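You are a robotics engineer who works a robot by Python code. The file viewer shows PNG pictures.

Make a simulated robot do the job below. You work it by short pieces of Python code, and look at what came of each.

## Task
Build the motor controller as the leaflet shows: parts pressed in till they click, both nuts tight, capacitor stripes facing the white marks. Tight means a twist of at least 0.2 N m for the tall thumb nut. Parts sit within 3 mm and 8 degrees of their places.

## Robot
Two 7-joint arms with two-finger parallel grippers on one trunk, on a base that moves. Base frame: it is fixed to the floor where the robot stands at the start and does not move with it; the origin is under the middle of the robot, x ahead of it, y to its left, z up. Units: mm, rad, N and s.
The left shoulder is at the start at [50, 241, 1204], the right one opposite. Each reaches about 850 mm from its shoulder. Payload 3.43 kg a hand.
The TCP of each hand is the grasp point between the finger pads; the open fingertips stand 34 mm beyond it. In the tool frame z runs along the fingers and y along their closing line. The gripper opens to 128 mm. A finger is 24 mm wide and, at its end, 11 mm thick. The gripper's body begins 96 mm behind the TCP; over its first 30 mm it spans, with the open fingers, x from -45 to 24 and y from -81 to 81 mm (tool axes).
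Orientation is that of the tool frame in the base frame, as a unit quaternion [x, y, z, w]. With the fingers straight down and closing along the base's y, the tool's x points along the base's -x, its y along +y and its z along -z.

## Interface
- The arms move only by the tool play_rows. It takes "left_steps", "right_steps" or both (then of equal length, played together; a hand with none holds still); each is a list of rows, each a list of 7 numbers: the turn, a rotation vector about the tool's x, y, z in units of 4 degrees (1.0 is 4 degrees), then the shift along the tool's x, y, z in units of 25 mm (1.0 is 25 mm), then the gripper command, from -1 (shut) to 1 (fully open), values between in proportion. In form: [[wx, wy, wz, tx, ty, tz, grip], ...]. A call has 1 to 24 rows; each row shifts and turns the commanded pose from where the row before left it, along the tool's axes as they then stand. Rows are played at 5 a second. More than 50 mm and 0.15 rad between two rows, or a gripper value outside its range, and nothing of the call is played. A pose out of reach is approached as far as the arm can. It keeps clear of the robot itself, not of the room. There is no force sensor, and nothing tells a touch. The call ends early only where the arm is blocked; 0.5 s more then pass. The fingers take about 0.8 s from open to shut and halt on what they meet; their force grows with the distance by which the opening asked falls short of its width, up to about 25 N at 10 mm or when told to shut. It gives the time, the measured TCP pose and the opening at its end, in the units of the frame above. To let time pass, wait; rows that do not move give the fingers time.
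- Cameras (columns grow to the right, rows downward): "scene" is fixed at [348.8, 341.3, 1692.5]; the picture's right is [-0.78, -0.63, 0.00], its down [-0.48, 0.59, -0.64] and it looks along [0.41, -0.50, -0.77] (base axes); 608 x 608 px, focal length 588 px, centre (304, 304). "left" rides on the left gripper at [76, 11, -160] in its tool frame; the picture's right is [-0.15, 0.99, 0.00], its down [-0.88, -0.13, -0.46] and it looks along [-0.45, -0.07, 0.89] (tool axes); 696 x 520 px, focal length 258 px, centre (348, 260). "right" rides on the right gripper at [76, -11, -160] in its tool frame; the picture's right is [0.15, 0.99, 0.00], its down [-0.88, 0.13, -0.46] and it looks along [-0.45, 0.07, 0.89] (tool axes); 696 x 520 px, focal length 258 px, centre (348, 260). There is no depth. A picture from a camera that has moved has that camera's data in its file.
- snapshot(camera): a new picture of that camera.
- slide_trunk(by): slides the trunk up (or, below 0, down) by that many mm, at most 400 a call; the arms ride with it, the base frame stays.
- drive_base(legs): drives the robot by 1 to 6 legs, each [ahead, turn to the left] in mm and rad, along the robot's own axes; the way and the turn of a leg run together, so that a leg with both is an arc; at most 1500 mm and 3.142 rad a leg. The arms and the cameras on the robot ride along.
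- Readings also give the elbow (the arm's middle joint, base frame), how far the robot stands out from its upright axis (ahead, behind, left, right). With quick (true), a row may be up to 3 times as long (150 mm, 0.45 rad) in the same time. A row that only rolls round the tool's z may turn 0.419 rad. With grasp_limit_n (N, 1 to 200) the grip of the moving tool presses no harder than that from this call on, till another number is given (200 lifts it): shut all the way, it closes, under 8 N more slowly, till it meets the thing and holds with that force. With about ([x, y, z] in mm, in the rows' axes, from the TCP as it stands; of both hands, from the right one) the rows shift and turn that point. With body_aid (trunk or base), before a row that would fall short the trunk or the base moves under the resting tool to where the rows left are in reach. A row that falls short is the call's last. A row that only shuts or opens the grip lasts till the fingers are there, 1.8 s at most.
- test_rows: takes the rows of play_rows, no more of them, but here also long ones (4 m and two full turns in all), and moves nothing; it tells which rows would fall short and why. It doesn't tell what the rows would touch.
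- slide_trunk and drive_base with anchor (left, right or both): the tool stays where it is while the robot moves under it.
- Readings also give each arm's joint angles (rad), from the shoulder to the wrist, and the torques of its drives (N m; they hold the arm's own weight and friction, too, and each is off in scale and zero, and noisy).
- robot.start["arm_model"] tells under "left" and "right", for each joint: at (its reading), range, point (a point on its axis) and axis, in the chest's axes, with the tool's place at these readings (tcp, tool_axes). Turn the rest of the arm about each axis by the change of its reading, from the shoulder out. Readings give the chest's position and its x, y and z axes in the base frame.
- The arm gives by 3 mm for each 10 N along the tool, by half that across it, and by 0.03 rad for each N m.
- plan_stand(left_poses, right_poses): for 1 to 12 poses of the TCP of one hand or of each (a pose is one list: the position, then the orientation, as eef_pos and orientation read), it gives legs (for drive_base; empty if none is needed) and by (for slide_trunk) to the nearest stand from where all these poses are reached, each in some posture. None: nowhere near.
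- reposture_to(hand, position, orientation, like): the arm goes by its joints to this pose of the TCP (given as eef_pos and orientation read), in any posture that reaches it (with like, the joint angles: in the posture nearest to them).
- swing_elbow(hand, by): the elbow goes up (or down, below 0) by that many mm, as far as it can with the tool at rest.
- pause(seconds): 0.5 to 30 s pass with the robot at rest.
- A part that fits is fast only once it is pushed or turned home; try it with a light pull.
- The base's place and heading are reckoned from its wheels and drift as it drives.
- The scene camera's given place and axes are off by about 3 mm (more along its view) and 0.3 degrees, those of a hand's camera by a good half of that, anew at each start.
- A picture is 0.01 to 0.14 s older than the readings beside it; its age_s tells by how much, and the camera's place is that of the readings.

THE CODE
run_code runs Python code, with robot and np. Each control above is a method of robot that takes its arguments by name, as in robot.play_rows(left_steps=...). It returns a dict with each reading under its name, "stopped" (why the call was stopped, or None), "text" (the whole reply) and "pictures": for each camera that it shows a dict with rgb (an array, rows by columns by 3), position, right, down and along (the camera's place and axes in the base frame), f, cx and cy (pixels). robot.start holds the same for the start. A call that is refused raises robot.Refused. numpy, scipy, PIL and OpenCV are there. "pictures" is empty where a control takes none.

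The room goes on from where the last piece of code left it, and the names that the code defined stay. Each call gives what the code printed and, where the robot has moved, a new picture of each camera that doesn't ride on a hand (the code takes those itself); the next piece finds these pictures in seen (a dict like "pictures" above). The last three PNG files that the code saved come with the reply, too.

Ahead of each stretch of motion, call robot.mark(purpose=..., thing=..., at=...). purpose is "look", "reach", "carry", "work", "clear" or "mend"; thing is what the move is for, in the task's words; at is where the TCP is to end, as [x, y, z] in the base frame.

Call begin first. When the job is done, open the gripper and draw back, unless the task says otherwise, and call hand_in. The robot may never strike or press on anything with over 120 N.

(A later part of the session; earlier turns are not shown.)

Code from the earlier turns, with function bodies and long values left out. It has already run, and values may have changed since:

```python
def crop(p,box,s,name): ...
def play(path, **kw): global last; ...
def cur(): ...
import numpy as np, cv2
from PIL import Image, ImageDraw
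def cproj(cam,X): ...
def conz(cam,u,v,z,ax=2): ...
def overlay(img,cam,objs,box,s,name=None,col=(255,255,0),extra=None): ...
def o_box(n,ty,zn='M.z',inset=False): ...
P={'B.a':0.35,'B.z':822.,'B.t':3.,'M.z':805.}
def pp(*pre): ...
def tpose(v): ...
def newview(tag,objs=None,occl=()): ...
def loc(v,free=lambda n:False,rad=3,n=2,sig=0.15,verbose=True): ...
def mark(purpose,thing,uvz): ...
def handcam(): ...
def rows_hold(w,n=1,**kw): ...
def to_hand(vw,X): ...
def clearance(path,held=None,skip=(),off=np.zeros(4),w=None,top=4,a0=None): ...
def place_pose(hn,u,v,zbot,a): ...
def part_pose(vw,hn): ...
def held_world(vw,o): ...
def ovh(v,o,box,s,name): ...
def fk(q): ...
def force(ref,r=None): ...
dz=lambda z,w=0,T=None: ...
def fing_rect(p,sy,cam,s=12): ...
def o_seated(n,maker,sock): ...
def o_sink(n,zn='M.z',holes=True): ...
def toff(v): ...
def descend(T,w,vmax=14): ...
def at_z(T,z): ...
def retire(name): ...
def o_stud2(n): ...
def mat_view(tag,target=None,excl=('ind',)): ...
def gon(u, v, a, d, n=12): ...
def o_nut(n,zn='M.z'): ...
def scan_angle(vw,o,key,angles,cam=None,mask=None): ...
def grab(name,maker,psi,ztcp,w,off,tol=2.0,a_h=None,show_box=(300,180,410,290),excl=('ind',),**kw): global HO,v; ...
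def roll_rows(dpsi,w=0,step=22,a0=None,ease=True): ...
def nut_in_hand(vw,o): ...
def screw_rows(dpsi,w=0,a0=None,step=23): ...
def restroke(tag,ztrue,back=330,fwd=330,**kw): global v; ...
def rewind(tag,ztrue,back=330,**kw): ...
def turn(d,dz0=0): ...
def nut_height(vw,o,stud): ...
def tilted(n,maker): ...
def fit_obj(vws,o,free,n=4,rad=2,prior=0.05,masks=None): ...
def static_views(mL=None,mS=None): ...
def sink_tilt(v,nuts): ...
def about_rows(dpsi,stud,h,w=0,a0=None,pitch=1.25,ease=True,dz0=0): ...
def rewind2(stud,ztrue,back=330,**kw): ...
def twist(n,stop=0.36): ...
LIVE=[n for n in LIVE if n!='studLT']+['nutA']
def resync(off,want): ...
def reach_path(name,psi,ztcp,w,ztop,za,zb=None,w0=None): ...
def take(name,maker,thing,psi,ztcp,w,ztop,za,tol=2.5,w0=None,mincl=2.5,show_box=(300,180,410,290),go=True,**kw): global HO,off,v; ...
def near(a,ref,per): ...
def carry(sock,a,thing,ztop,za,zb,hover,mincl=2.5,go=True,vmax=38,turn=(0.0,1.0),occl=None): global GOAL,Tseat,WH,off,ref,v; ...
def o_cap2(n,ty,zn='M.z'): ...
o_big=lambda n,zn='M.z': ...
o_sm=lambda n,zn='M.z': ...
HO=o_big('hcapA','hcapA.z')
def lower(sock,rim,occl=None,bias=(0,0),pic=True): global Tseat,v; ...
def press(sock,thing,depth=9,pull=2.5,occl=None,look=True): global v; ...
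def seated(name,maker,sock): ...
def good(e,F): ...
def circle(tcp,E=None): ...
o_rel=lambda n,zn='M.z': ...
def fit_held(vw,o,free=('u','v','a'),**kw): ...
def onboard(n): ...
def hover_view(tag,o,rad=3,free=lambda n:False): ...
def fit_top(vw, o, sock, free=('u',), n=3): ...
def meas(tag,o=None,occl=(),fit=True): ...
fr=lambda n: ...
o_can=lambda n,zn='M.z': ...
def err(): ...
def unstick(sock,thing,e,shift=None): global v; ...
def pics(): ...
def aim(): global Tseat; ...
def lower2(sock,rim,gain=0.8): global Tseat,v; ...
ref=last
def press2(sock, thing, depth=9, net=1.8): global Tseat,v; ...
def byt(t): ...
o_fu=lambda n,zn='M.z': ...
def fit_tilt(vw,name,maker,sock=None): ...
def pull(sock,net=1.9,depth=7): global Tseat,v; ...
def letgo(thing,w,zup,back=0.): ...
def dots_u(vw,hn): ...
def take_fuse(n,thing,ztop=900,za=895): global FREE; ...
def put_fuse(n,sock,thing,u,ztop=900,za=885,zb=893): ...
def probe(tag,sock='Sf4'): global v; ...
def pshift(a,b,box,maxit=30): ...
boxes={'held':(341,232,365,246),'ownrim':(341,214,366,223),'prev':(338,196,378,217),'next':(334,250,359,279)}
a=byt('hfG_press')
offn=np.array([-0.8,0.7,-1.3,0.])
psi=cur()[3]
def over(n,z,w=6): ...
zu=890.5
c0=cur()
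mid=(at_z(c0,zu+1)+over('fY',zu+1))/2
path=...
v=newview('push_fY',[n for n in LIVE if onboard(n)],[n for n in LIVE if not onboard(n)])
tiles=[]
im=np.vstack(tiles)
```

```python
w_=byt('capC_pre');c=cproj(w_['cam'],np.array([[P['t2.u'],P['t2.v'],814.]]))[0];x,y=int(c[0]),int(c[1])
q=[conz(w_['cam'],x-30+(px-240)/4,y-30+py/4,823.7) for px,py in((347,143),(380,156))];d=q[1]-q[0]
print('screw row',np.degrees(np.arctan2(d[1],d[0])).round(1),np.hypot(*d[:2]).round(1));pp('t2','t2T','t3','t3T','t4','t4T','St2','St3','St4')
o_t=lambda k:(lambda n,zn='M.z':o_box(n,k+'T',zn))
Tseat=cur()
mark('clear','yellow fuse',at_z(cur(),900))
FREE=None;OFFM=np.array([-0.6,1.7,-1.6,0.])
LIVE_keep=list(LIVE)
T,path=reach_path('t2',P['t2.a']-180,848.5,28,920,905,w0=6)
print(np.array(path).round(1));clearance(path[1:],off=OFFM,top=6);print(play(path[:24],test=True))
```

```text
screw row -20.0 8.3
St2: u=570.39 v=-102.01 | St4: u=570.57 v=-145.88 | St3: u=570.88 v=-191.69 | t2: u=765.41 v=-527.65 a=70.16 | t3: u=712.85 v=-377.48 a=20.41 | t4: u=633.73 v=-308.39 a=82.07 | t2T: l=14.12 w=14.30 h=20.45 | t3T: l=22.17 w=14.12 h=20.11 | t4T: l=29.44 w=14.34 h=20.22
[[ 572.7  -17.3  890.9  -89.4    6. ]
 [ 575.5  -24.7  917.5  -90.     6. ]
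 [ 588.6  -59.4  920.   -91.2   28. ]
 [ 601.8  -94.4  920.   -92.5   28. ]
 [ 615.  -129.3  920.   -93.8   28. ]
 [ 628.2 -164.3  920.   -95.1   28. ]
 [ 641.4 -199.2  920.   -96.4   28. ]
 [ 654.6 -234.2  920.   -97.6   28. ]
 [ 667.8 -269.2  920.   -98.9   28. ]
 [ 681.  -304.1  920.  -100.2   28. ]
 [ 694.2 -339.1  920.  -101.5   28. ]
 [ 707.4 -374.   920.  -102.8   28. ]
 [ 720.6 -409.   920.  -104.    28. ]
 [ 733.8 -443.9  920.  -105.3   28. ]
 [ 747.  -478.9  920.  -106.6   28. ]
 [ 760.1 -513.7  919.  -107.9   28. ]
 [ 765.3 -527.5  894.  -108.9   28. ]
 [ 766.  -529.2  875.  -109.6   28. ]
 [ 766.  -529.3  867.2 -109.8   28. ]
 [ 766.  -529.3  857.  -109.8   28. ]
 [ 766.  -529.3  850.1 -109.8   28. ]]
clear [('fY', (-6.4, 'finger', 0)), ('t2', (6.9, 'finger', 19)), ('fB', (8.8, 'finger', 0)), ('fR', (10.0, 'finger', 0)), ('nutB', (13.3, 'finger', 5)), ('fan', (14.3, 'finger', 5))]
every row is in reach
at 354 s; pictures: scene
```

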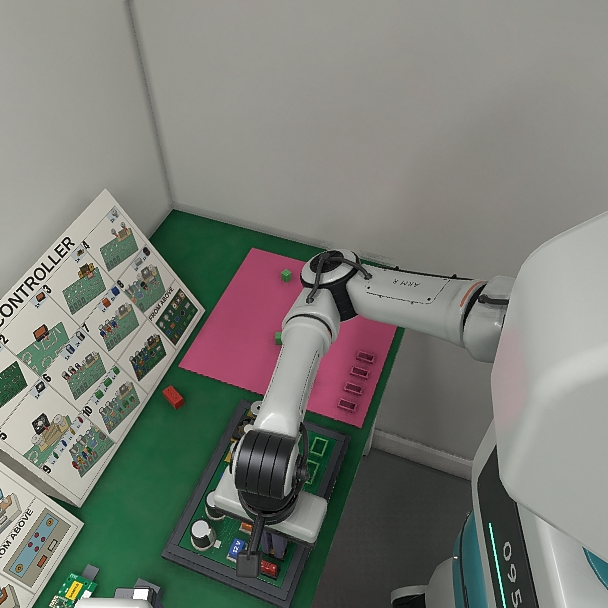

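```python
ok=take('t2',o_t('t2'),'2-way terminal',P['t2.a']-180,848.5,28,920,905,w0=6,mincl=-7)
print(ok)
if ok:
    FREE=('u',);P['ht2.v']=0.;P['ht2.a']=0.;fit_held(v,HO)
    print('mat-based u',to_hand(v,[P['t2_m.u'],P['t2_m.v'],P['M.z']+10])[0].round(2))
    overlay(v['img'],handcam(),[HO.fn(P)],(300,180,410,290),8,'a.png');crop(v['p'],(300,180,410,290),8,'b.png')
```

```text
clear [('fY', (-6.1, 'finger', 0)), ('t2', (6.9, 'finger', 20)), ('fR', (9.2, 'finger', 0)), ('fB', (10.9, 'finger', 0)), ('nutB', (13.3, 'finger', 6)), ('fan', (14.3, 'finger', 6))]
t 358.3 tcp [ 765.6 -527.7  849.5] psi -109.86 tilt [0.1  0.05] w 27.9 elbow [ 479. -486. 1170.] chest z 1202.1 stop None
   q [0.909, 1.431, -1.197, 1.042, -1.499, 1.283, -1.292] tau [7.82, 11.98, 5.59, -1.36, 0.0, -0.21, -0.11]
t2_pre 1 med 0.00 {} [-0.  0.  0. -0.  0. -0.]
mount [-2.22 -2.45  2.96  1.33 -0.08  1.02] max step 0.29
tool [ 765.38 -527.45  849.31 -109.88] tilt [0.05 0.13] minus cmd [-0.63  1.9  -0.79 -0.03]
t2 [np.float64(766.42), np.float64(-528.2), np.float64(69.03)] moved [np.float64(1.01), np.float64(-0.55), np.float64(-1.13)] seen
in hand frame [  0.47   1.23 -45.93]
t 359.0 tcp [ 765.6 -527.9  849.4] psi -109.86 tilt [ 0.05 -0.1 ] w 14.5 elbow [ 479. -486. 1170.] chest z 1202.1 stop None
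   q [0.908, 1.431, -1.197, 1.042, -1.501, 1.283, -1.292] tau [8.3, 12.69, 5.76, -0.64, 0.04, -0.23, -0.06]
tool [ 765.4  -527.69  849.22 -109.89] tilt [0.05 0.11] minus cmd [-0.61  1.66 -0.88 -0.05]
held ht2 {'u': np.float64(1.14), 'v': np.float64(-0.3), 'z': -46.24, 'a': np.float64(180.99)} sd [0.08 0.33 1.24] noise 6.0
True
held ht2 {'u': np.float64(1.14), 'v': 0.0, 'z': -46.24, 'a': 0.0} sd [0.08] noise 5.9
mat-based u 0.21
at 359 s; pictures: scene, a.png, b.png
```

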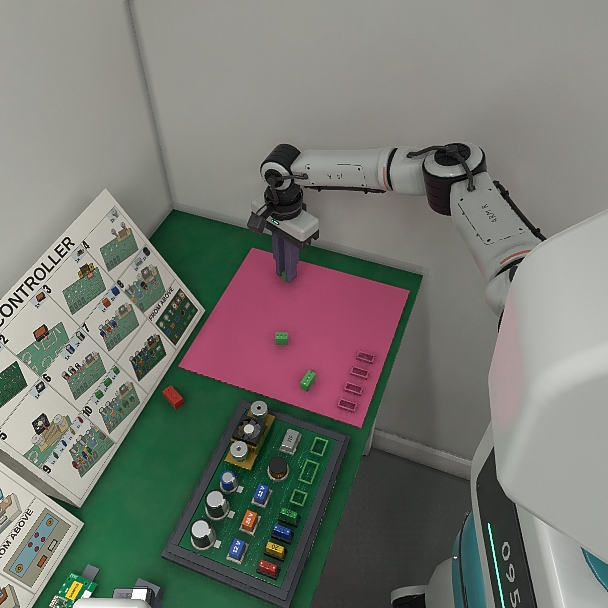

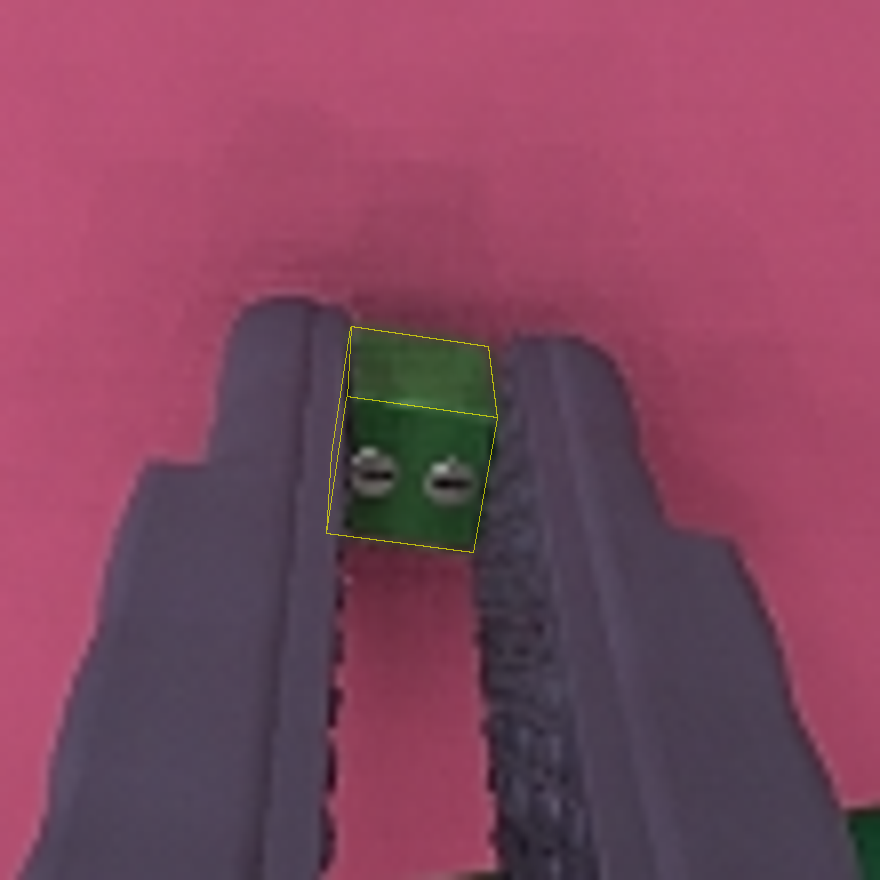

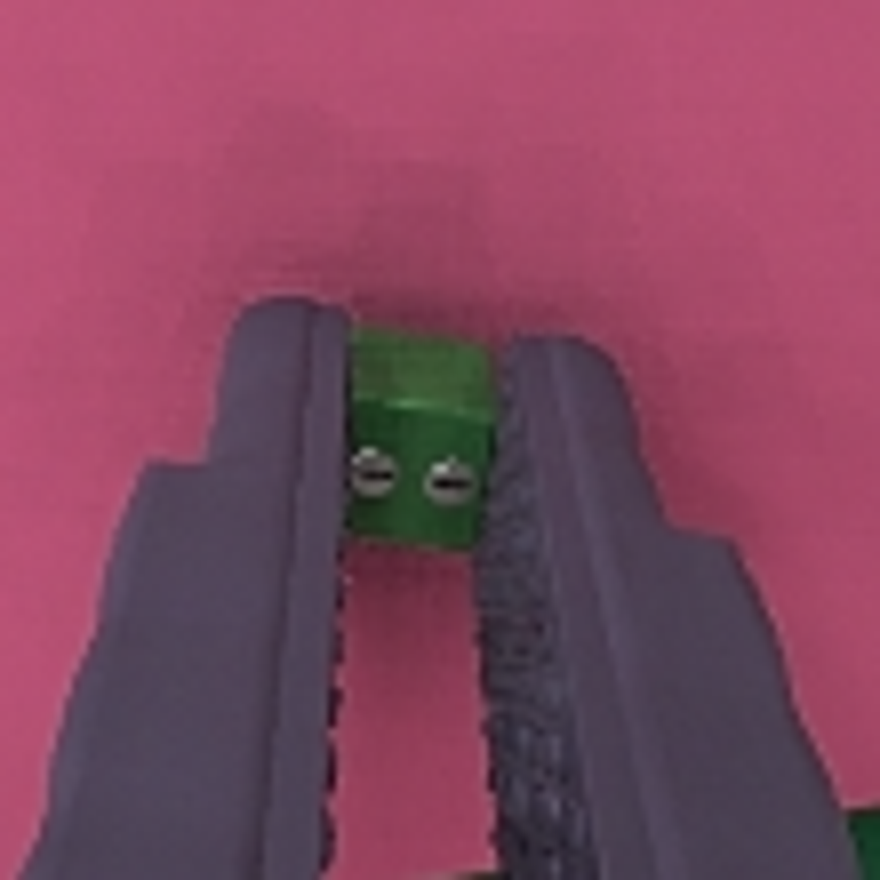

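```python
P['ht2.z']=-45.7;fit_held(v,HO)
print('top moved by',pshift(byt('t2_pre')['img'],v['img'],(345,233,358,246)).round(2))
OFFB=np.array([-1.5,0.7,-1.5,0.1])
print(carry('St2',-179.6,'2-way terminal',915,878,890,10.5))
```

```text
held ht2 {'u': np.float64(0.97), 'v': 0.0, 'z': -45.7, 'a': 0.0} sd [0.09] noise 6.4
top moved by [-1.82  0.45]
18 rows to [ 572.9 -102.7  868.1 -179.7    0. ]
clear [('St2', (4.3, 'held', 17)), ('jig', (9.5, 'held', 16)), ('fG', (11.5, 'finger', 17)), ('St4', (15.6, 'finger', 17)), ('ind', (21.5, 'finger', 16)), ('relB2', (32.0, 'finger', 17))]
t 363.1 tcp [573.8 -99.7 878. ] psi -179.94 tilt [0. 0.] w 14.4 elbow [ 559. -402. 1101.] chest z 1201.5 stop None
   q [0.967, 0.988, -1.237, 2.286, -1.93, 1.641, 1.578] tau [9.81, 2.58, 5.66, 0.63, -0.05, -0.06, -0.03]
ht2_hover 17 med 0.17 {'can': 0.6} [ 0.  -0.9  0.8  2.4  1.2  2.2]
mount [-2.22 -2.45  2.96  1.33 -0.08  1.01] 
tool [ 573.4  -100.88  878.24 -179.84] tilt [-0.17  0.15] minus cmd [ 0.53  1.83 -0.36 -0.14]
held ht2 {'u': np.float64(0.71), 'v': 0.0, 'z': -45.7, 'a': 0.0} sd [0.2] noise 7.2
part [ 572.56 -100.76  832.54 -179.84] goal [ 570.39 -102.01  820.9  -179.6 ]
True
at 363 s; pictures: scene, a.png, b.png
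```

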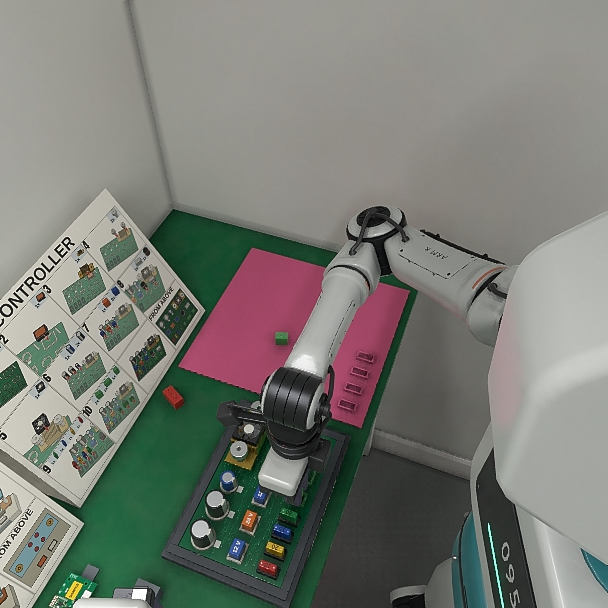

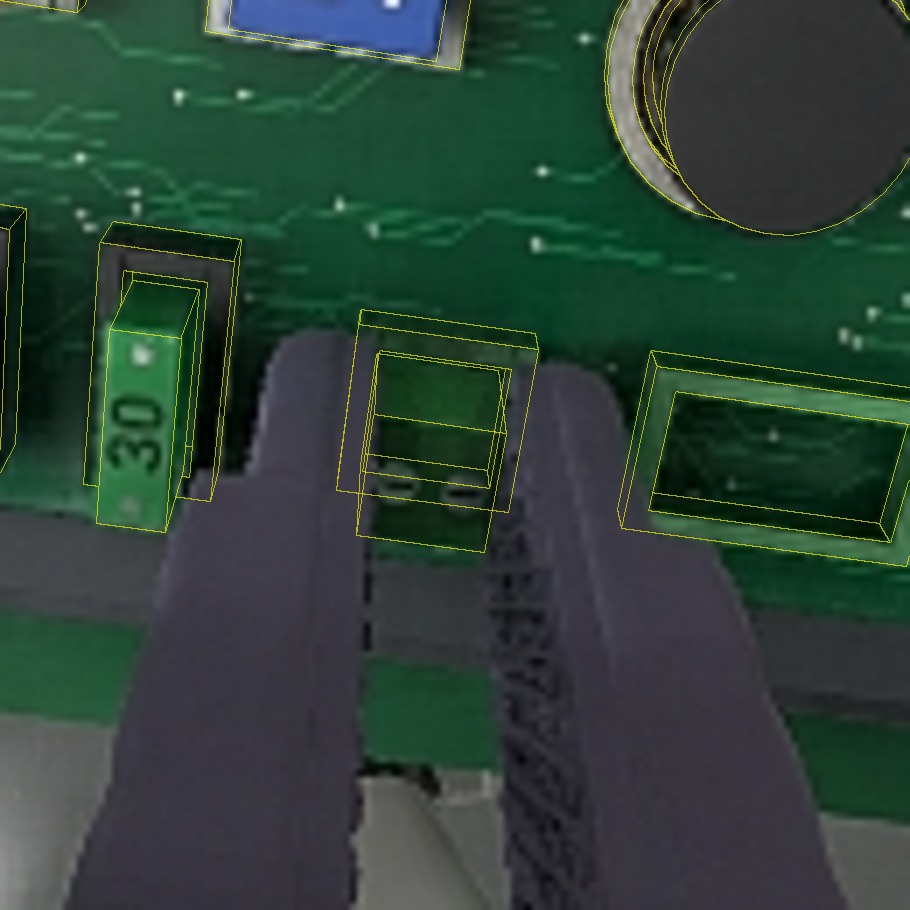

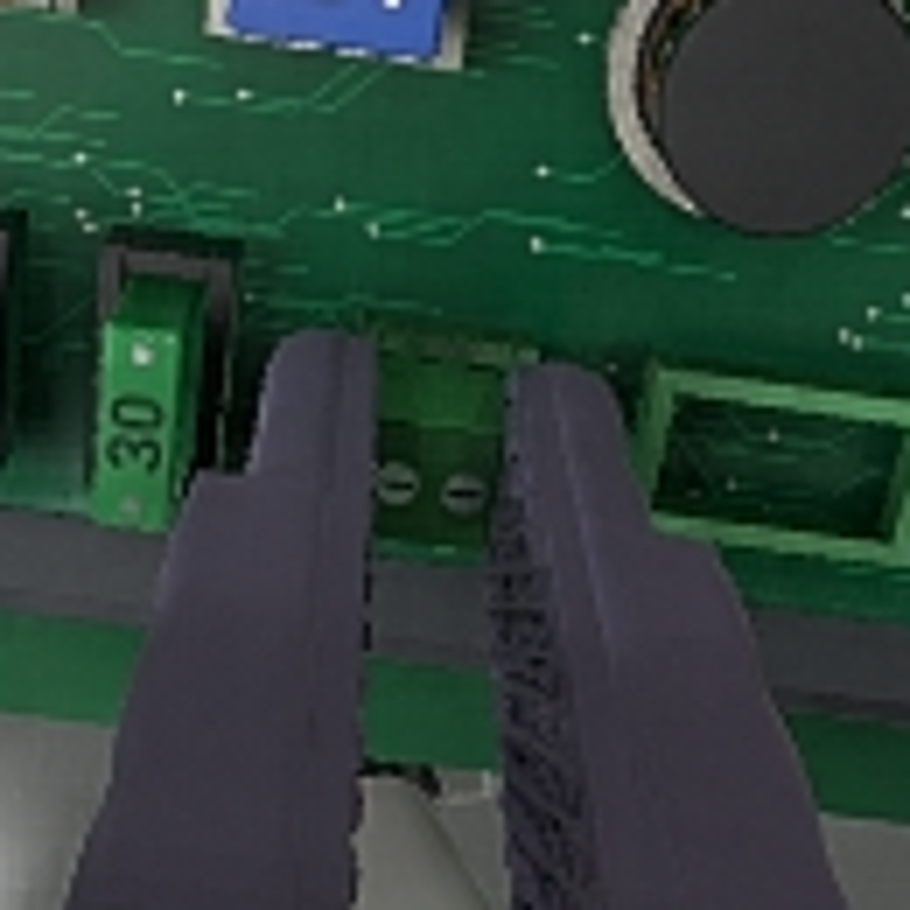

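```python
P['ht2.u']=0.75
e,F=lower2('St2',6)
if e[2]<3.5 and np.abs(e[:2]).max()<1.2: e,F,rise=press2('St2','2-way terminal',depth=9.5,net=1.8)
else: pics()
```

```text
corr [ -2.12  -1.25 -11.64   0.24]
t 363.7 tcp [ 570.9 -102.7  873.4] psi -179.36 tilt [-0.11  0.02] w 14.4 elbow [ 557. -402. 1098.] chest z 1201.5 stop None
   q [0.955, 0.993, -1.244, 2.292, -1.946, 1.63, 1.569] tau [10.14, 3.88, 5.12, 1.28, -0.03, -0.24, -0.12]
ht2_rim 17 med 0.19 {'can': 0.6} [ 0.4 -0.1  0.4  3.3  0.1  0.6]
mount [-2.22 -2.45  2.96  1.34 -0.08  1.01] 
tool [ 571.18 -102.39  873.3  -179.37] tilt [-0.05  0.1 ] minus cmd [ 0.43  1.56 -0.26  0.09]
  in hand u: top fit [0.63] kept 0.75
  part [ 570.4  -102.32  827.6  -179.37]
corr [-0.    0.3  -6.7  -0.23]
t 364.7 tcp [ 570.8 -101.4  865.9] psi -179.36 tilt [-0.23  0.03] w 14.4 elbow [ 553. -398. 1097.] chest z 1201.5 stop None
   q [0.941, 0.991, -1.253, 2.281, -1.963, 1.618, 1.564] tau [9.1, 3.88, 4.35, 1.08, -0.01, -0.1, -0.04]
force on part (U,V,Z) [-0.9 -0.6 -3.2] torque [ 0.13 -0.13  0.01]
ht2_seat 17 med 0.17 {'fR': 0.7} [ 0.7 -0.5  1.2 -0.1  0.8  0.4]
mount [-2.22 -2.45  2.96  1.34 -0.08  1.01] 
tool [ 571.38 -102.04  866.47 -179.35] tilt [-0.23 -0.06] minus cmd [0.63 1.67 0.61 0.29]
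  in hand u: top fit [0.53] kept 0.75
  part [ 570.44 -102.1   820.78 -179.35]
  minus goal [ 0.05 -0.09 -0.13  0.25]
t 365.5 tcp [ 570.6 -101.4  865.8] psi -179.36 tilt [ 0.11 -0.02] w 14.5 elbow [ 553. -398. 1097.] chest z 1199.9 stop None
   q [0.937, 0.99, -1.253, 2.279, -1.97, 1.616, 1.564] tau [2.63, 2.6, -2.26, -0.69, 0.05, -0.91, 0.0]
force on part (U,V,Z) [ -2.4   3.  -29.6] torque [ 0.09 -0.35 -0.02]
ht2_press 17 med 0.21 {} [ 0.5 -0.5  0.6 -0.3  0.1  0.4]
mount [-2.22 -2.45  2.96  1.34 -0.08  1.01] 
tool [ 571.15 -102.07  866.45 -179.36] tilt [0.09 0.04] minus cmd [0.4  1.64 9.08 0.28]
  in hand u: top fit [0.36] kept 0.75
  part [ 570.48 -102.05  820.75 -179.36]
  neutral moved to 866.71
t 366.4 tcp [ 570.7 -101.4  865.8] psi -179.36 tilt [0. 0.] w 14.4 elbow [ 555. -402. 1096.] chest z 1199.3 stop None
   q [0.939, 0.993, -1.251, 2.285, -1.967, 1.618, 1.567] tau [10.38, 4.24, 5.76, 1.78, 0.67, 0.38, -0.01]
force on part (U,V,Z) [-2.7 -2.7  5.3] torque [ 0.14  0.05 -0.03]
ht2_pull 17 med 0.17 {'fR': 0.6} [ 0.7 -0.4  0.3 -0.3 -0.1 -0. ]
mount [-2.22 -2.45  2.96  1.34 -0.09  1.01] 
tool [ 571.23 -102.09  866.43 -179.4 ] tilt [0.02 0.05] minus cmd [ 0.48  1.62 -2.08  0.24]
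  in hand u: top fit [0.4] kept 0.75
  part [ 570.49 -102.06  820.73 -179.4 ]
  minus goal [ 0.1  -0.05 -0.17  0.2 ] RISE -0.01 of 1.8
at 366 s; pictures: scene, a.png, b.png
```

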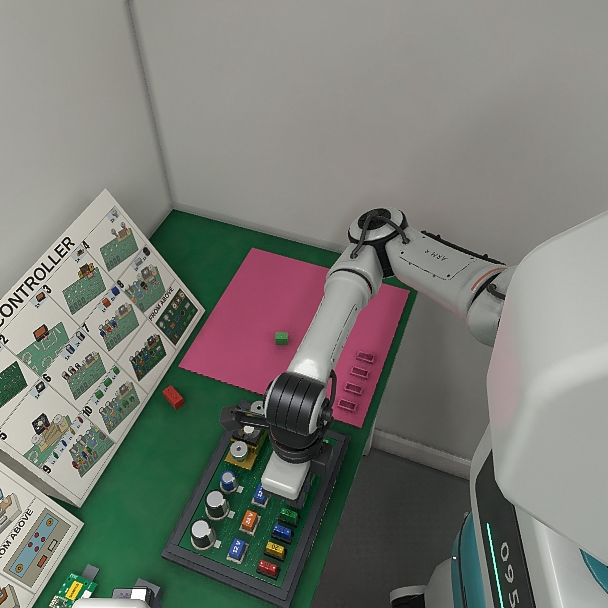

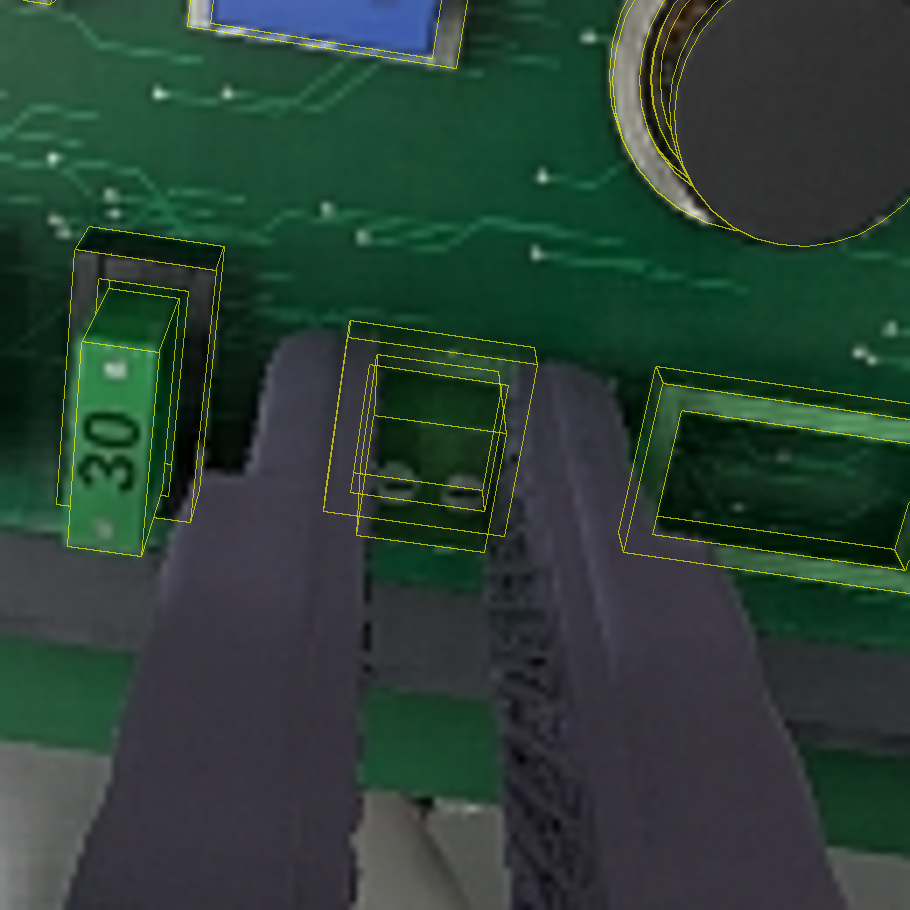

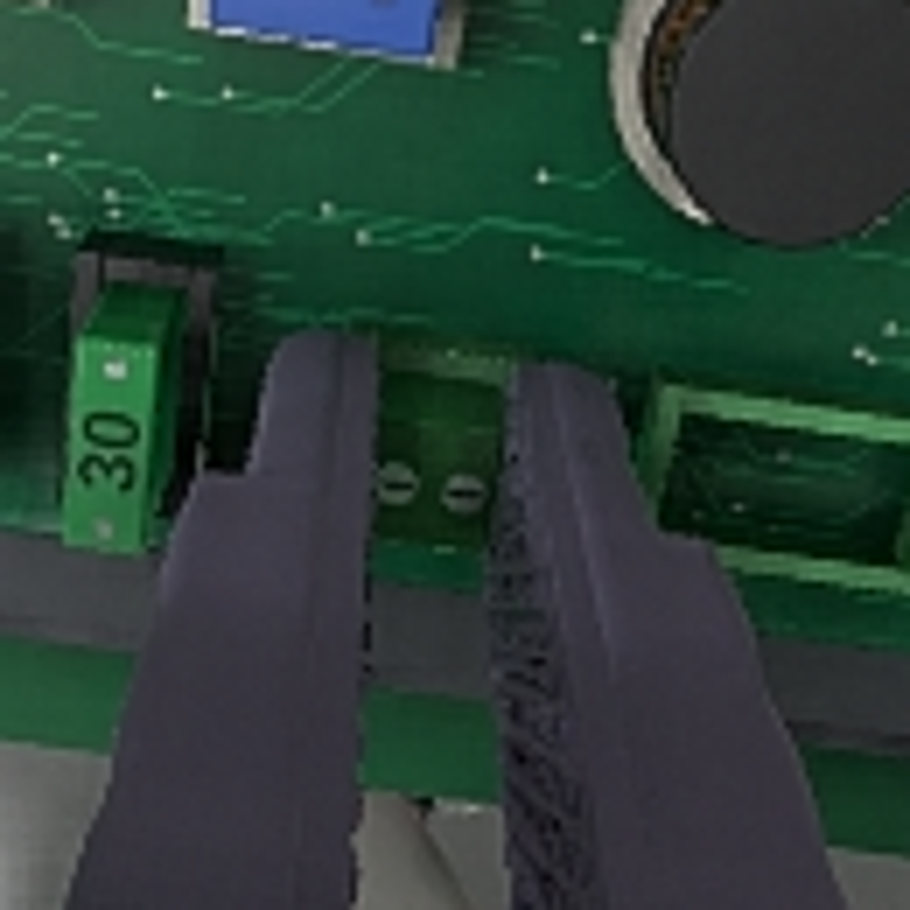

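```python
z_pressed=tpose(byt('ht2_press'))[0][2]
play([dz(2.5),dz(2.5)]);probe('pull2','St2')
```

```text
t 366.9 tcp [ 570.7 -101.4  865.8] psi -179.36 tilt [0. 0.] w 14.4 elbow [ 555. -402. 1096.] chest z 1199.6 stop None
   q [0.937, 0.993, -1.251, 2.285, -1.969, 1.616, 1.567] tau [10.35, 3.78, 5.28, 1.79, 0.57, 0.44, -0.06]
force on part (U,V,Z) [-2.7 -2.6  4.1] torque [ 0.08 -0.02  0.03]
ht2_pull2 17 med 0.18 {} [ 0.7 -0.5  0.3 -0.3 -0.3 -0.1]
mount [-2.22 -2.45  2.96  1.34 -0.09  1.01] 
tool [ 571.2  -102.11  866.44 -179.41] tilt [0.05 0.07] minus cmd [ 0.45  1.6  -2.77  0.23]
  in hand u: top fit [0.44] kept 0.75
  part [ 570.49 -102.06  820.74 -179.41]
  >> pull2 cmd above neutral 2.50  rise over pressed -0.01  reading-camera z -0.27  offset -2.77
at 367 s; pictures: scene
```

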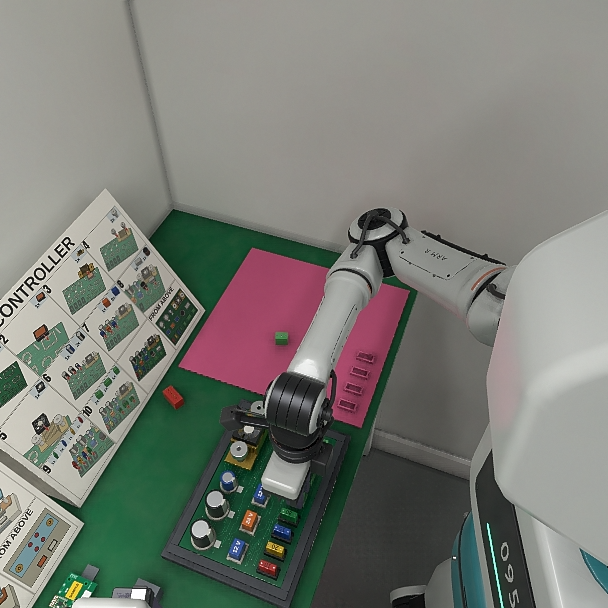

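```python
play([dz(3.4),dz(4.0),dz(4.0)]);probe('pull3','St2')
```

```text
t 367.6 tcp [ 571.9 -102.6  867.1] psi -179.36 tilt [-0.11  0.02] w 14.4 elbow [ 555. -402. 1096.] chest z 1199.6 stop None
   q [0.939, 0.993, -1.25, 2.286, -1.963, 1.618, 1.566] tau [11.54, 3.99, 6.03, 1.98, 0.68, 0.4, -0.09]
force on part (U,V,Z) [-2.6 -2.7  7.5] torque [0.11 0.07 0.06]
ht2_pull3 17 med 0.19 {'can': 0.7} [-0.1 -0.1 -0.5  1.7 -1.2 -0.3]
mount [-2.22 -2.45  2.96  1.34 -0.09  1.01] 
tool [ 571.24 -102.18  866.59 -179.43] tilt [-0.02  0.17] minus cmd [ 0.49  1.53 -4.12  0.21]
  in hand u: top fit [0.3] kept 0.75
  part [ 570.47 -102.05  820.89 -179.43]
  >> pull3 cmd above neutral 4.00  rise over pressed 0.14  reading-camera z 0.57  offset -4.12
at 368 s; pictures: scene
```

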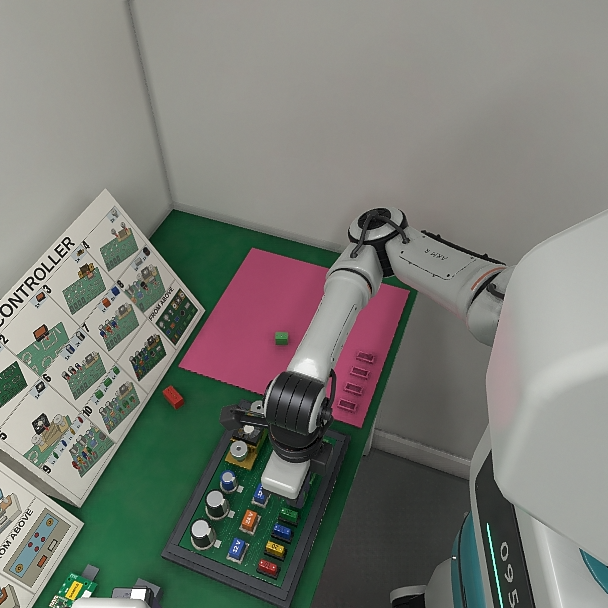

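```python
seated('t2',o_t('t2'),'St2');P['t2.z']=821.5
letgo('2-way terminal',23,895,back=0.8)
FREE=None
ok=take('t3',o_t('t3'),'3-way terminal',P['t3.a']-180,848.5,28,912,893,w0=23)
print(ok)
if ok:
    FREE=('u',);P['ht3.v']=0.;P['ht3.a']=0.;fit_held(v,HO)
    print('mat-based u',to_hand(v,[P['t3_m.u'],P['t3_m.v'],P['M.z']+10])[0].round(2))
    overlay(v['img'],handcam(),[HO.fn(P)],(300,180,410,290),8,'a.png')
```

```text
t 368.5 tcp [ 570.3 -101.8  867.1] psi -179.36 tilt [-0.11  0.02] w 23.3 elbow [ 555. -404. 1097.] chest z 1199.7 stop None
   q [0.935, 0.995, -1.25, 2.286, -1.965, 1.618, 1.566] tau [11.26, 3.27, 5.38, 0.87, 0.01, -0.08, -0.11]
clear [('t2', (4.3, 'finger', 0)), ('fG', (5.1, 'finger', 0)), ('t3', (6.9, 'finger', 13)), ('St4', (7.9, 'finger', 0)), ('jig', (12.2, 'finger', 0)), ('nutB', (18.4, 'finger', 6))]
t 372.0 tcp [ 712.  -377.7  850.2] psi -159.46 tilt [-0.    0.11] w 27.9 elbow [ 454. -502. 1186.] chest z 1200.8 stop None
   q [0.808, 1.532, -1.148, 1.696, -1.641, 1.237, 0.161] tau [7.15, 11.87, 6.69, -0.99, 0.0, -0.32, -0.13]
t3_pre 6 med 0.17 {} [-0.5 -0.4  0.7 -0.7 -1.  -5.3]
mount [-2.22 -2.45  2.96  1.34 -0.09  1.01] max step 0.10
tool [ 711.28 -377.98  850.45 -159.67] tilt [-0.06  0.13] minus cmd [-2.17  1.19  0.35 -0.08]
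t3 [np.float64(712.77), np.float64(-377.54), np.float64(19.63)] moved [np.float64(-0.08), np.float64(-0.07), np.float64(-0.78)] seen
in hand frame [ -1.56   0.22 -47.07]
t 372.7 tcp [ 712.  -377.8  850. ] psi -159.46 tilt [-0.    0.11] w 13.8 elbow [ 456. -506. 1186.] chest z 1200.8 stop None
   q [0.808, 1.532, -1.148, 1.696, -1.641, 1.237, 0.161] tau [8.14, 10.7, 7.03, -0.55, 0.05, -0.24, -0.07]
tool [ 711.18 -378.13  850.19 -159.66] tilt [-0.07  0.13] minus cmd [-2.27  1.05  0.09 -0.07]
held ht3 {'u': np.float64(-1.71), 'v': np.float64(0.17), 'z': -47.22, 'a': np.float64(181.22)} sd [0.11 0.31 1.33] noise 10.7
True
held ht3 {'u': np.float64(-1.65), 'v': 0.0, 'z': -47.22, 'a': 0.0} sd [0.1] noise 10.9
mat-based u -1.71
at 373 s; pictures: scene, a.png
```

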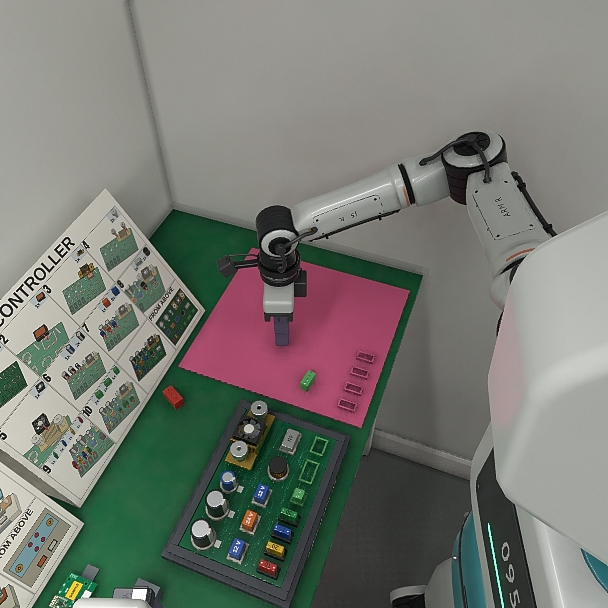

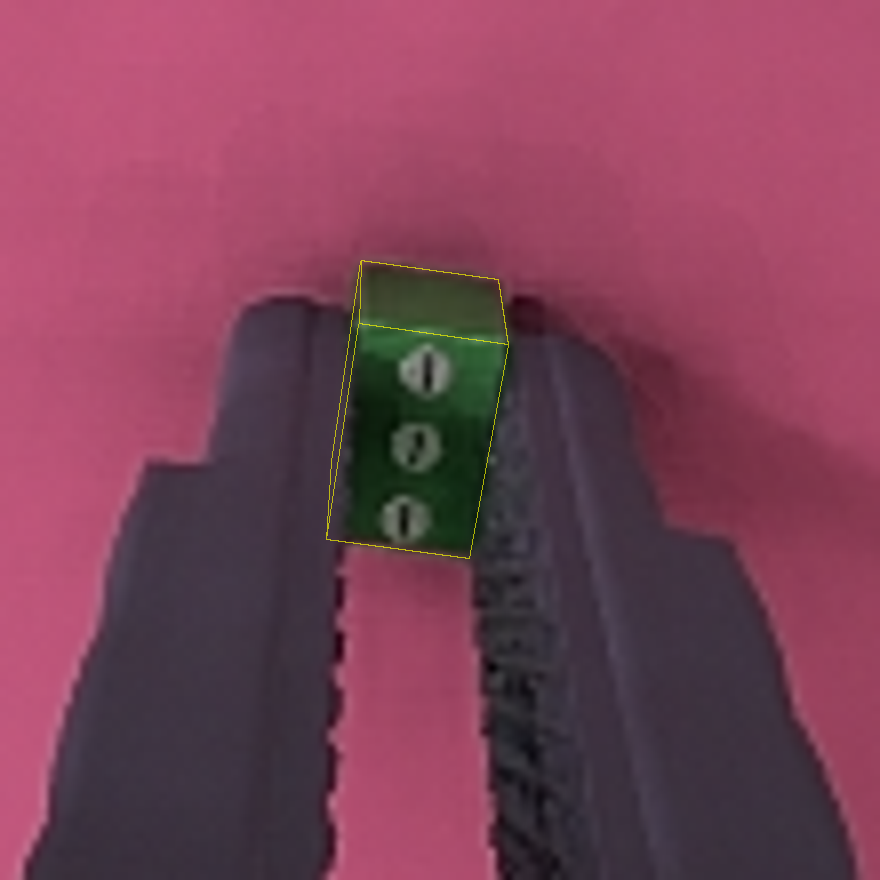

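```python
OFFB=np.array([-1.0,1.0,0.,0.])
def put_term(n,sock,thing,ztop,za,zb,du=-0.15):
    hn='h'+n;u0=P[hn+'.u']
    if not carry(sock,-89.6,thing,ztop,za,zb,10.5): return False
    P[hn+'.u']=(u0+P[hn+'.u'])/2+du
    e,F=lower2(sock,6)
    if not(e[2]<3.5 and np.abs(e[:2]).max()<1.2): pics();return False
    e,F,rise=press2(sock,thing,depth=9.,net=2.3)
    return rise<0.5
print(put_term('t3','St3','3-way terminal',902,880,892))
```

```text
13 rows to [ 571.9 -194.3  868.1  -89.6    0. ]
clear [('St3', (4.5, 'held', 12)), ('jig', (9.5, 'held', 11)), ('St4', (17.0, 'held', 12)), ('can', (20.1, 'finger', 11))]
t 375.5 tcp [ 571.5 -193.6  877.9] psi -89.61 tilt [-0.14  0.18] w 13.8 elbow [ 492. -483. 1154.] chest z 1202.7 stop None
   q [0.88, 1.368, -1.208, 2.379, -1.887, 1.447, -0.223] tau [6.71, 6.88, 4.73, 0.36, -0.07, -0.31, -0.03]
ht3_hover 9 med 0.19 {} [ 0.1  0.2  0.1  2.2 -4.  -0.8]
mount [-2.22 -2.45  2.96  1.34 -0.09  1.01] 
tool [ 572.06 -193.07  877.69  -89.64] tilt [0.04 0.24] minus cmd [ 0.17  1.27 -0.93 -0.04]
held ht3 {'u': np.float64(-1.75), 'v': 0.0, 'z': -47.22, 'a': 0.0} sd [0.13] noise 14.5
part [ 572.09 -191.12  830.48  -89.64] goal [ 570.88 -191.69  820.9   -89.6 ]
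corr [-1.2  -0.67 -9.58  0.04]
t 376.0 tcp [ 570.5 -194.7  875.1] psi -89.77 tilt [-0.14  0.19] w 13.8 elbow [ 490. -480. 1156.] chest z 1202.7 stop None
   q [0.873, 1.37, -1.211, 2.382, -1.895, 1.442, -0.218] tau [6.96, 6.35, 4.89, 0.74, -0.05, -0.28, -0.08]
ht3_rim 9 med 0.16 {'can': 0.6} [-0.7  0.3  0.4  3.2 -3.4 -0.4]
mount [-2.22 -2.45  2.96  1.34 -0.09  1.01] 
tool [ 570.21 -193.68  875.44  -89.74] tilt [-0.09  0.33] minus cmd [-0.48  1.32 -0.2  -0.17]
  in hand u: top fit [-1.89] kept -1.85
  part [ 570.13 -191.56  828.23  -89.74]
corr [ 0.75 -0.13 -7.33  0.14]
t 377.1 tcp [ 569.5 -194.   869.1] psi -89.77 tilt [-0.14  0.19] w 13.8 elbow [ 488. -481. 1154.] chest z 1202.7 stop None
   q [0.857, 1.365, -1.222, 2.368, -1.918, 1.424, -0.223] tau [6.92, 5.75, 5.07, 0.56, 0.01, -0.28, -0.15]
force on part (U,V,Z) [-0.2  0.5  1.2] torque [-0.09  0.04  0.12]
ht3_seat 9 med 0.16 {} [ 1.3 -0.  -0.5  0.7 -5.8 -2. ]
mount [-2.22 -2.45  2.96  1.33 -0.09  1.01] 
tool [ 571.21 -194.2   867.55  -89.75] tilt [0.08 0.23] minus cmd [-0.08  0.8   0.24 -0.18]
  in hand u: top fit [-1.88] kept -1.85
  part [ 571.26 -192.16  820.34  -89.75]
  minus goal [ 0.38 -0.47 -0.56 -0.15]
t 377.9 tcp [ 570.  -194.6  866.7] psi -89.77 tilt [-0.04  0.25] w 13.8 elbow [ 488. -481. 1154.] chest z 1203.9 stop None
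   q [0.85, 1.365, -1.223, 2.367, -1.923, 1.417, -0.225] tau [3.14, 4.09, 0.21, -0.4, -0.26, -0.98, -0.14]
force on part (U,V,Z) [  0.1   3.5 -20.2] torque [-0.14 -0.21  0.13]
ht3_press 9 med 0.16 {} [ 0.3  0.1  0.1  1.7 -3.9 -1.1]
mount [-2.22 -2.45  2.96  1.33 -0.09  1.01] 
tool [ 570.8  -194.02  866.6   -89.72] tilt [0.19 0.37] minus cmd [-0.49  0.98  7.3  -0.16]
  in hand u: top fit [-1.87] kept -1.85
  part [ 570.95 -191.87  819.4   -89.72]
  neutral moved to 866.8
t 378.8 tcp [ 570.2 -194.6  866.8] psi -89.61 tilt [-0.14  0.18] w 13.7 elbow [ 488. -481. 1154.] chest z 1202.1 stop None
   q [0.852, 1.367, -1.22, 2.37, -1.918, 1.421, -0.223] tau [9.65, 5.67, 7.53, 0.53, -0.12, -0.19, -0.08]
force on part (U,V,Z) [ 1.1  0.3 10.5] torque [-0.14  0.18  0.05]
ht3_pull 9 med 0.18 {} [-0.4 -0.2  0.2  1.9 -3.9 -0.5]
mount [-2.22 -2.45  2.96  1.33 -0.09  1.01] 
tool [ 570.96 -194.06  866.65  -89.72] tilt [-0.    0.42] minus cmd [-0.33  0.94 -2.45 -0.16]
  in hand u: top fit [-1.89] kept -1.85
  part [ 570.95 -191.86  819.45  -89.72]
  minus goal [ 0.07 -0.17 -1.45 -0.12] RISE 0.05 of 2.3
True
at 379 s; pictures: scene, a.png, b.png
```

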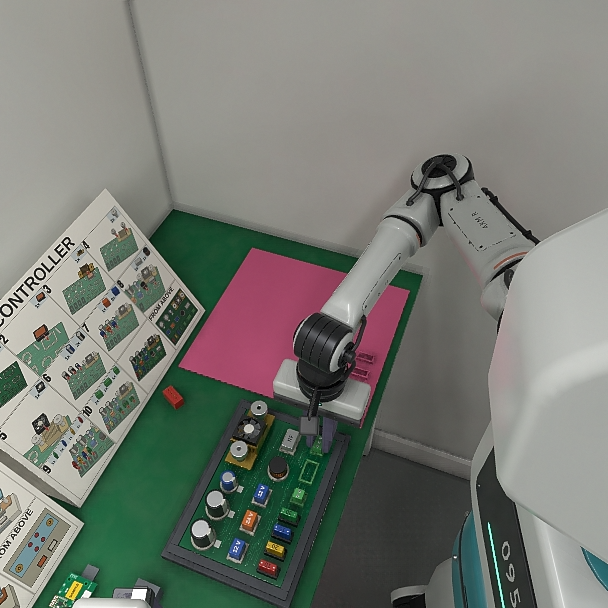

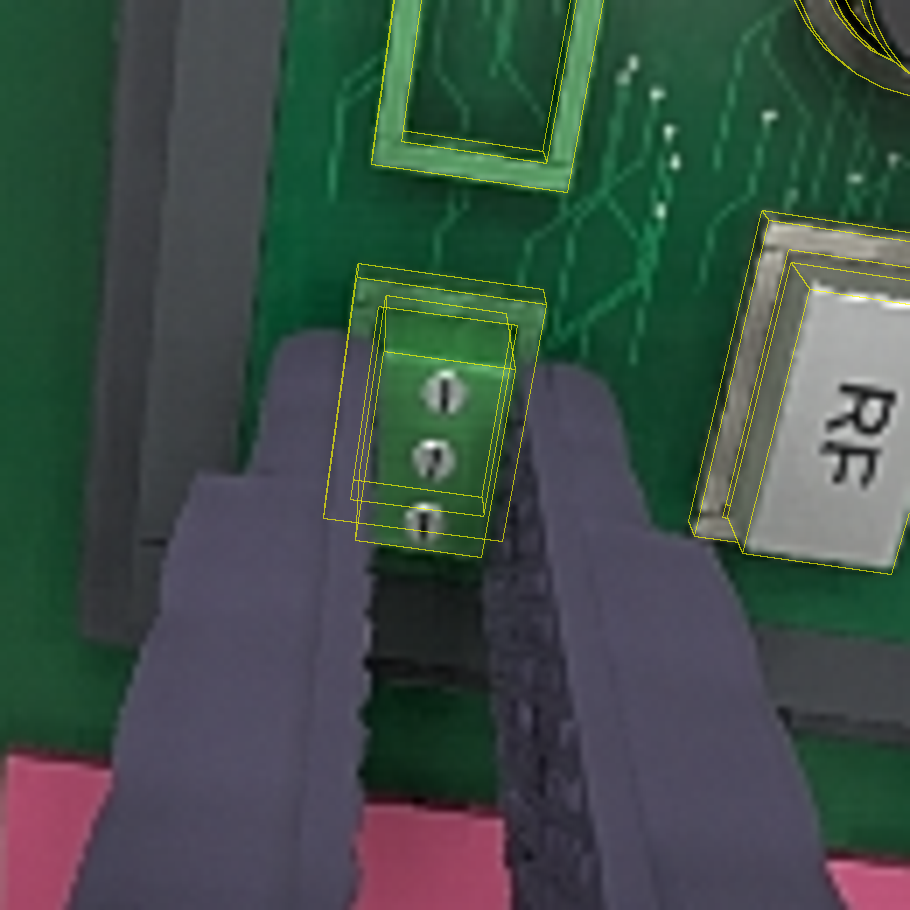

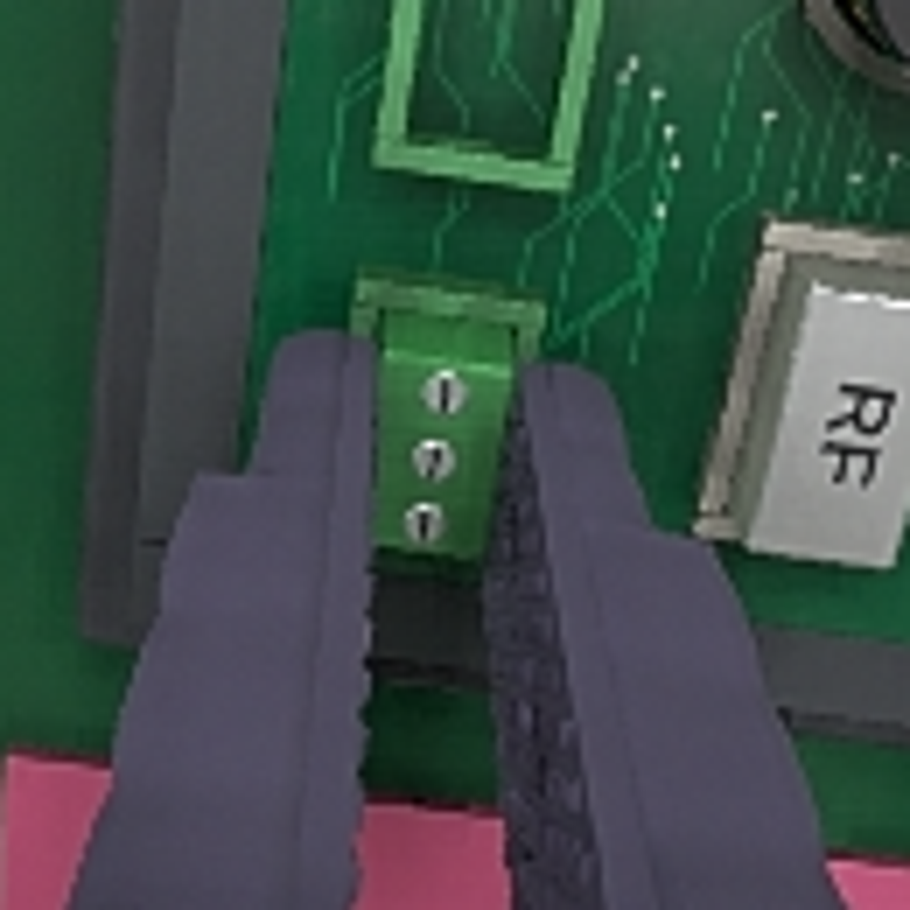

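```python
seated('t3',o_t('t3'),'St3');P['t3.z']=821.5
letgo('3-way terminal',26,890,back=0)
FREE=None;OFFM=np.array([-1.2,1.4,-0.3,0.])
ok=take('t4',o_t('t4'),'4-way terminal',P['t4.a']-180,848.5,26,896,886)
print(ok)
if ok:
    FREE=('u',);P['ht4.v']=0.;P['ht4.a']=0.;fit_held(v,HO)
    print('mat-based u',to_hand(v,[P['t4_m.u'],P['t4_m.v'],P['M.z']+10])[0].round(2))
    overlay(v['img'],handcam(),[HO.fn(P)],(300,180,410,290),8,'a.png')
```

```text
t 379.7 tcp [ 570.6 -194.2  867. ] psi -89.61 tilt [-0.02 -0.16] w 25.8 elbow [ 492. -480. 1152.] chest z 1202.4 stop None
   q [0.853, 1.36, -1.22, 2.37, -1.925, 1.431, -0.216] tau [7.91, 5.7, 4.74, 0.59, -0.06, -0.12, -0.03]
clear [('t3', (5.0, 'finger', 0)), ('t4', (5.8, 'finger', 7)), ('jig', (13.0, 'finger', 0)), ('can', (13.9, 'finger', 0)), ('St4', (19.1, 'finger', 0))]
t 382.0 tcp [ 633.9 -308.8  847.6] psi -97.77 tilt [-0.13 -0.22] w 25.8 elbow [ 443. -508. 1199.] chest z 1202.4 stop None
   q [0.785, 1.599, -1.216, 2.084, -1.775, 1.192, -0.557] tau [6.53, 10.1, 6.21, 0.36, 0.0, -0.2, -0.08]
t4_pre 3 med 0.28 {} [  0.1   0.1  -0.2  -1.8   3.  -12.1]
mount [-2.22 -2.45  2.96  1.33 -0.09  1.02] max step 0.18
tool [ 632.46 -308.81  848.21  -98.45] tilt [-0.24 -0.19] minus cmd [-2.47  0.98 -0.59 -0.52]
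t4 [np.float64(632.36), np.float64(-308.63), np.float64(82.63)] moved [np.float64(-1.37), np.float64(-0.24), np.float64(0.56)] seen
in hand frame [ -0.35   0.04 -44.83]
t 382.7 tcp [ 633.9 -308.8  847.7] psi -97.77 tilt [ 0.02 -0.26] w 14.0 elbow [ 443. -508. 1199.] chest z 1202.4 stop None
   q [0.785, 1.599, -1.216, 2.084, -1.775, 1.192, -0.557] tau [6.35, 9.52, 6.06, 0.21, 0.02, -0.22, -0.06]
tool [ 632.52 -308.78  848.28  -98.39] tilt [-0.22 -0.18] minus cmd [-2.41  1.01 -0.52 -0.46]
held ht4 {'u': np.float64(-0.17), 'v': np.float64(-0.16), 'z': -45.3, 'a': np.float64(179.47)} sd [0.11 0.33 1.31] noise 11.4
True
held ht4 {'u': np.float64(-0.16), 'v': 0.0, 'z': -45.3, 'a': 0.0} sd [0.11] noise 11.4
mat-based u -0.26
at 383 s; pictures: scene, a.png
```

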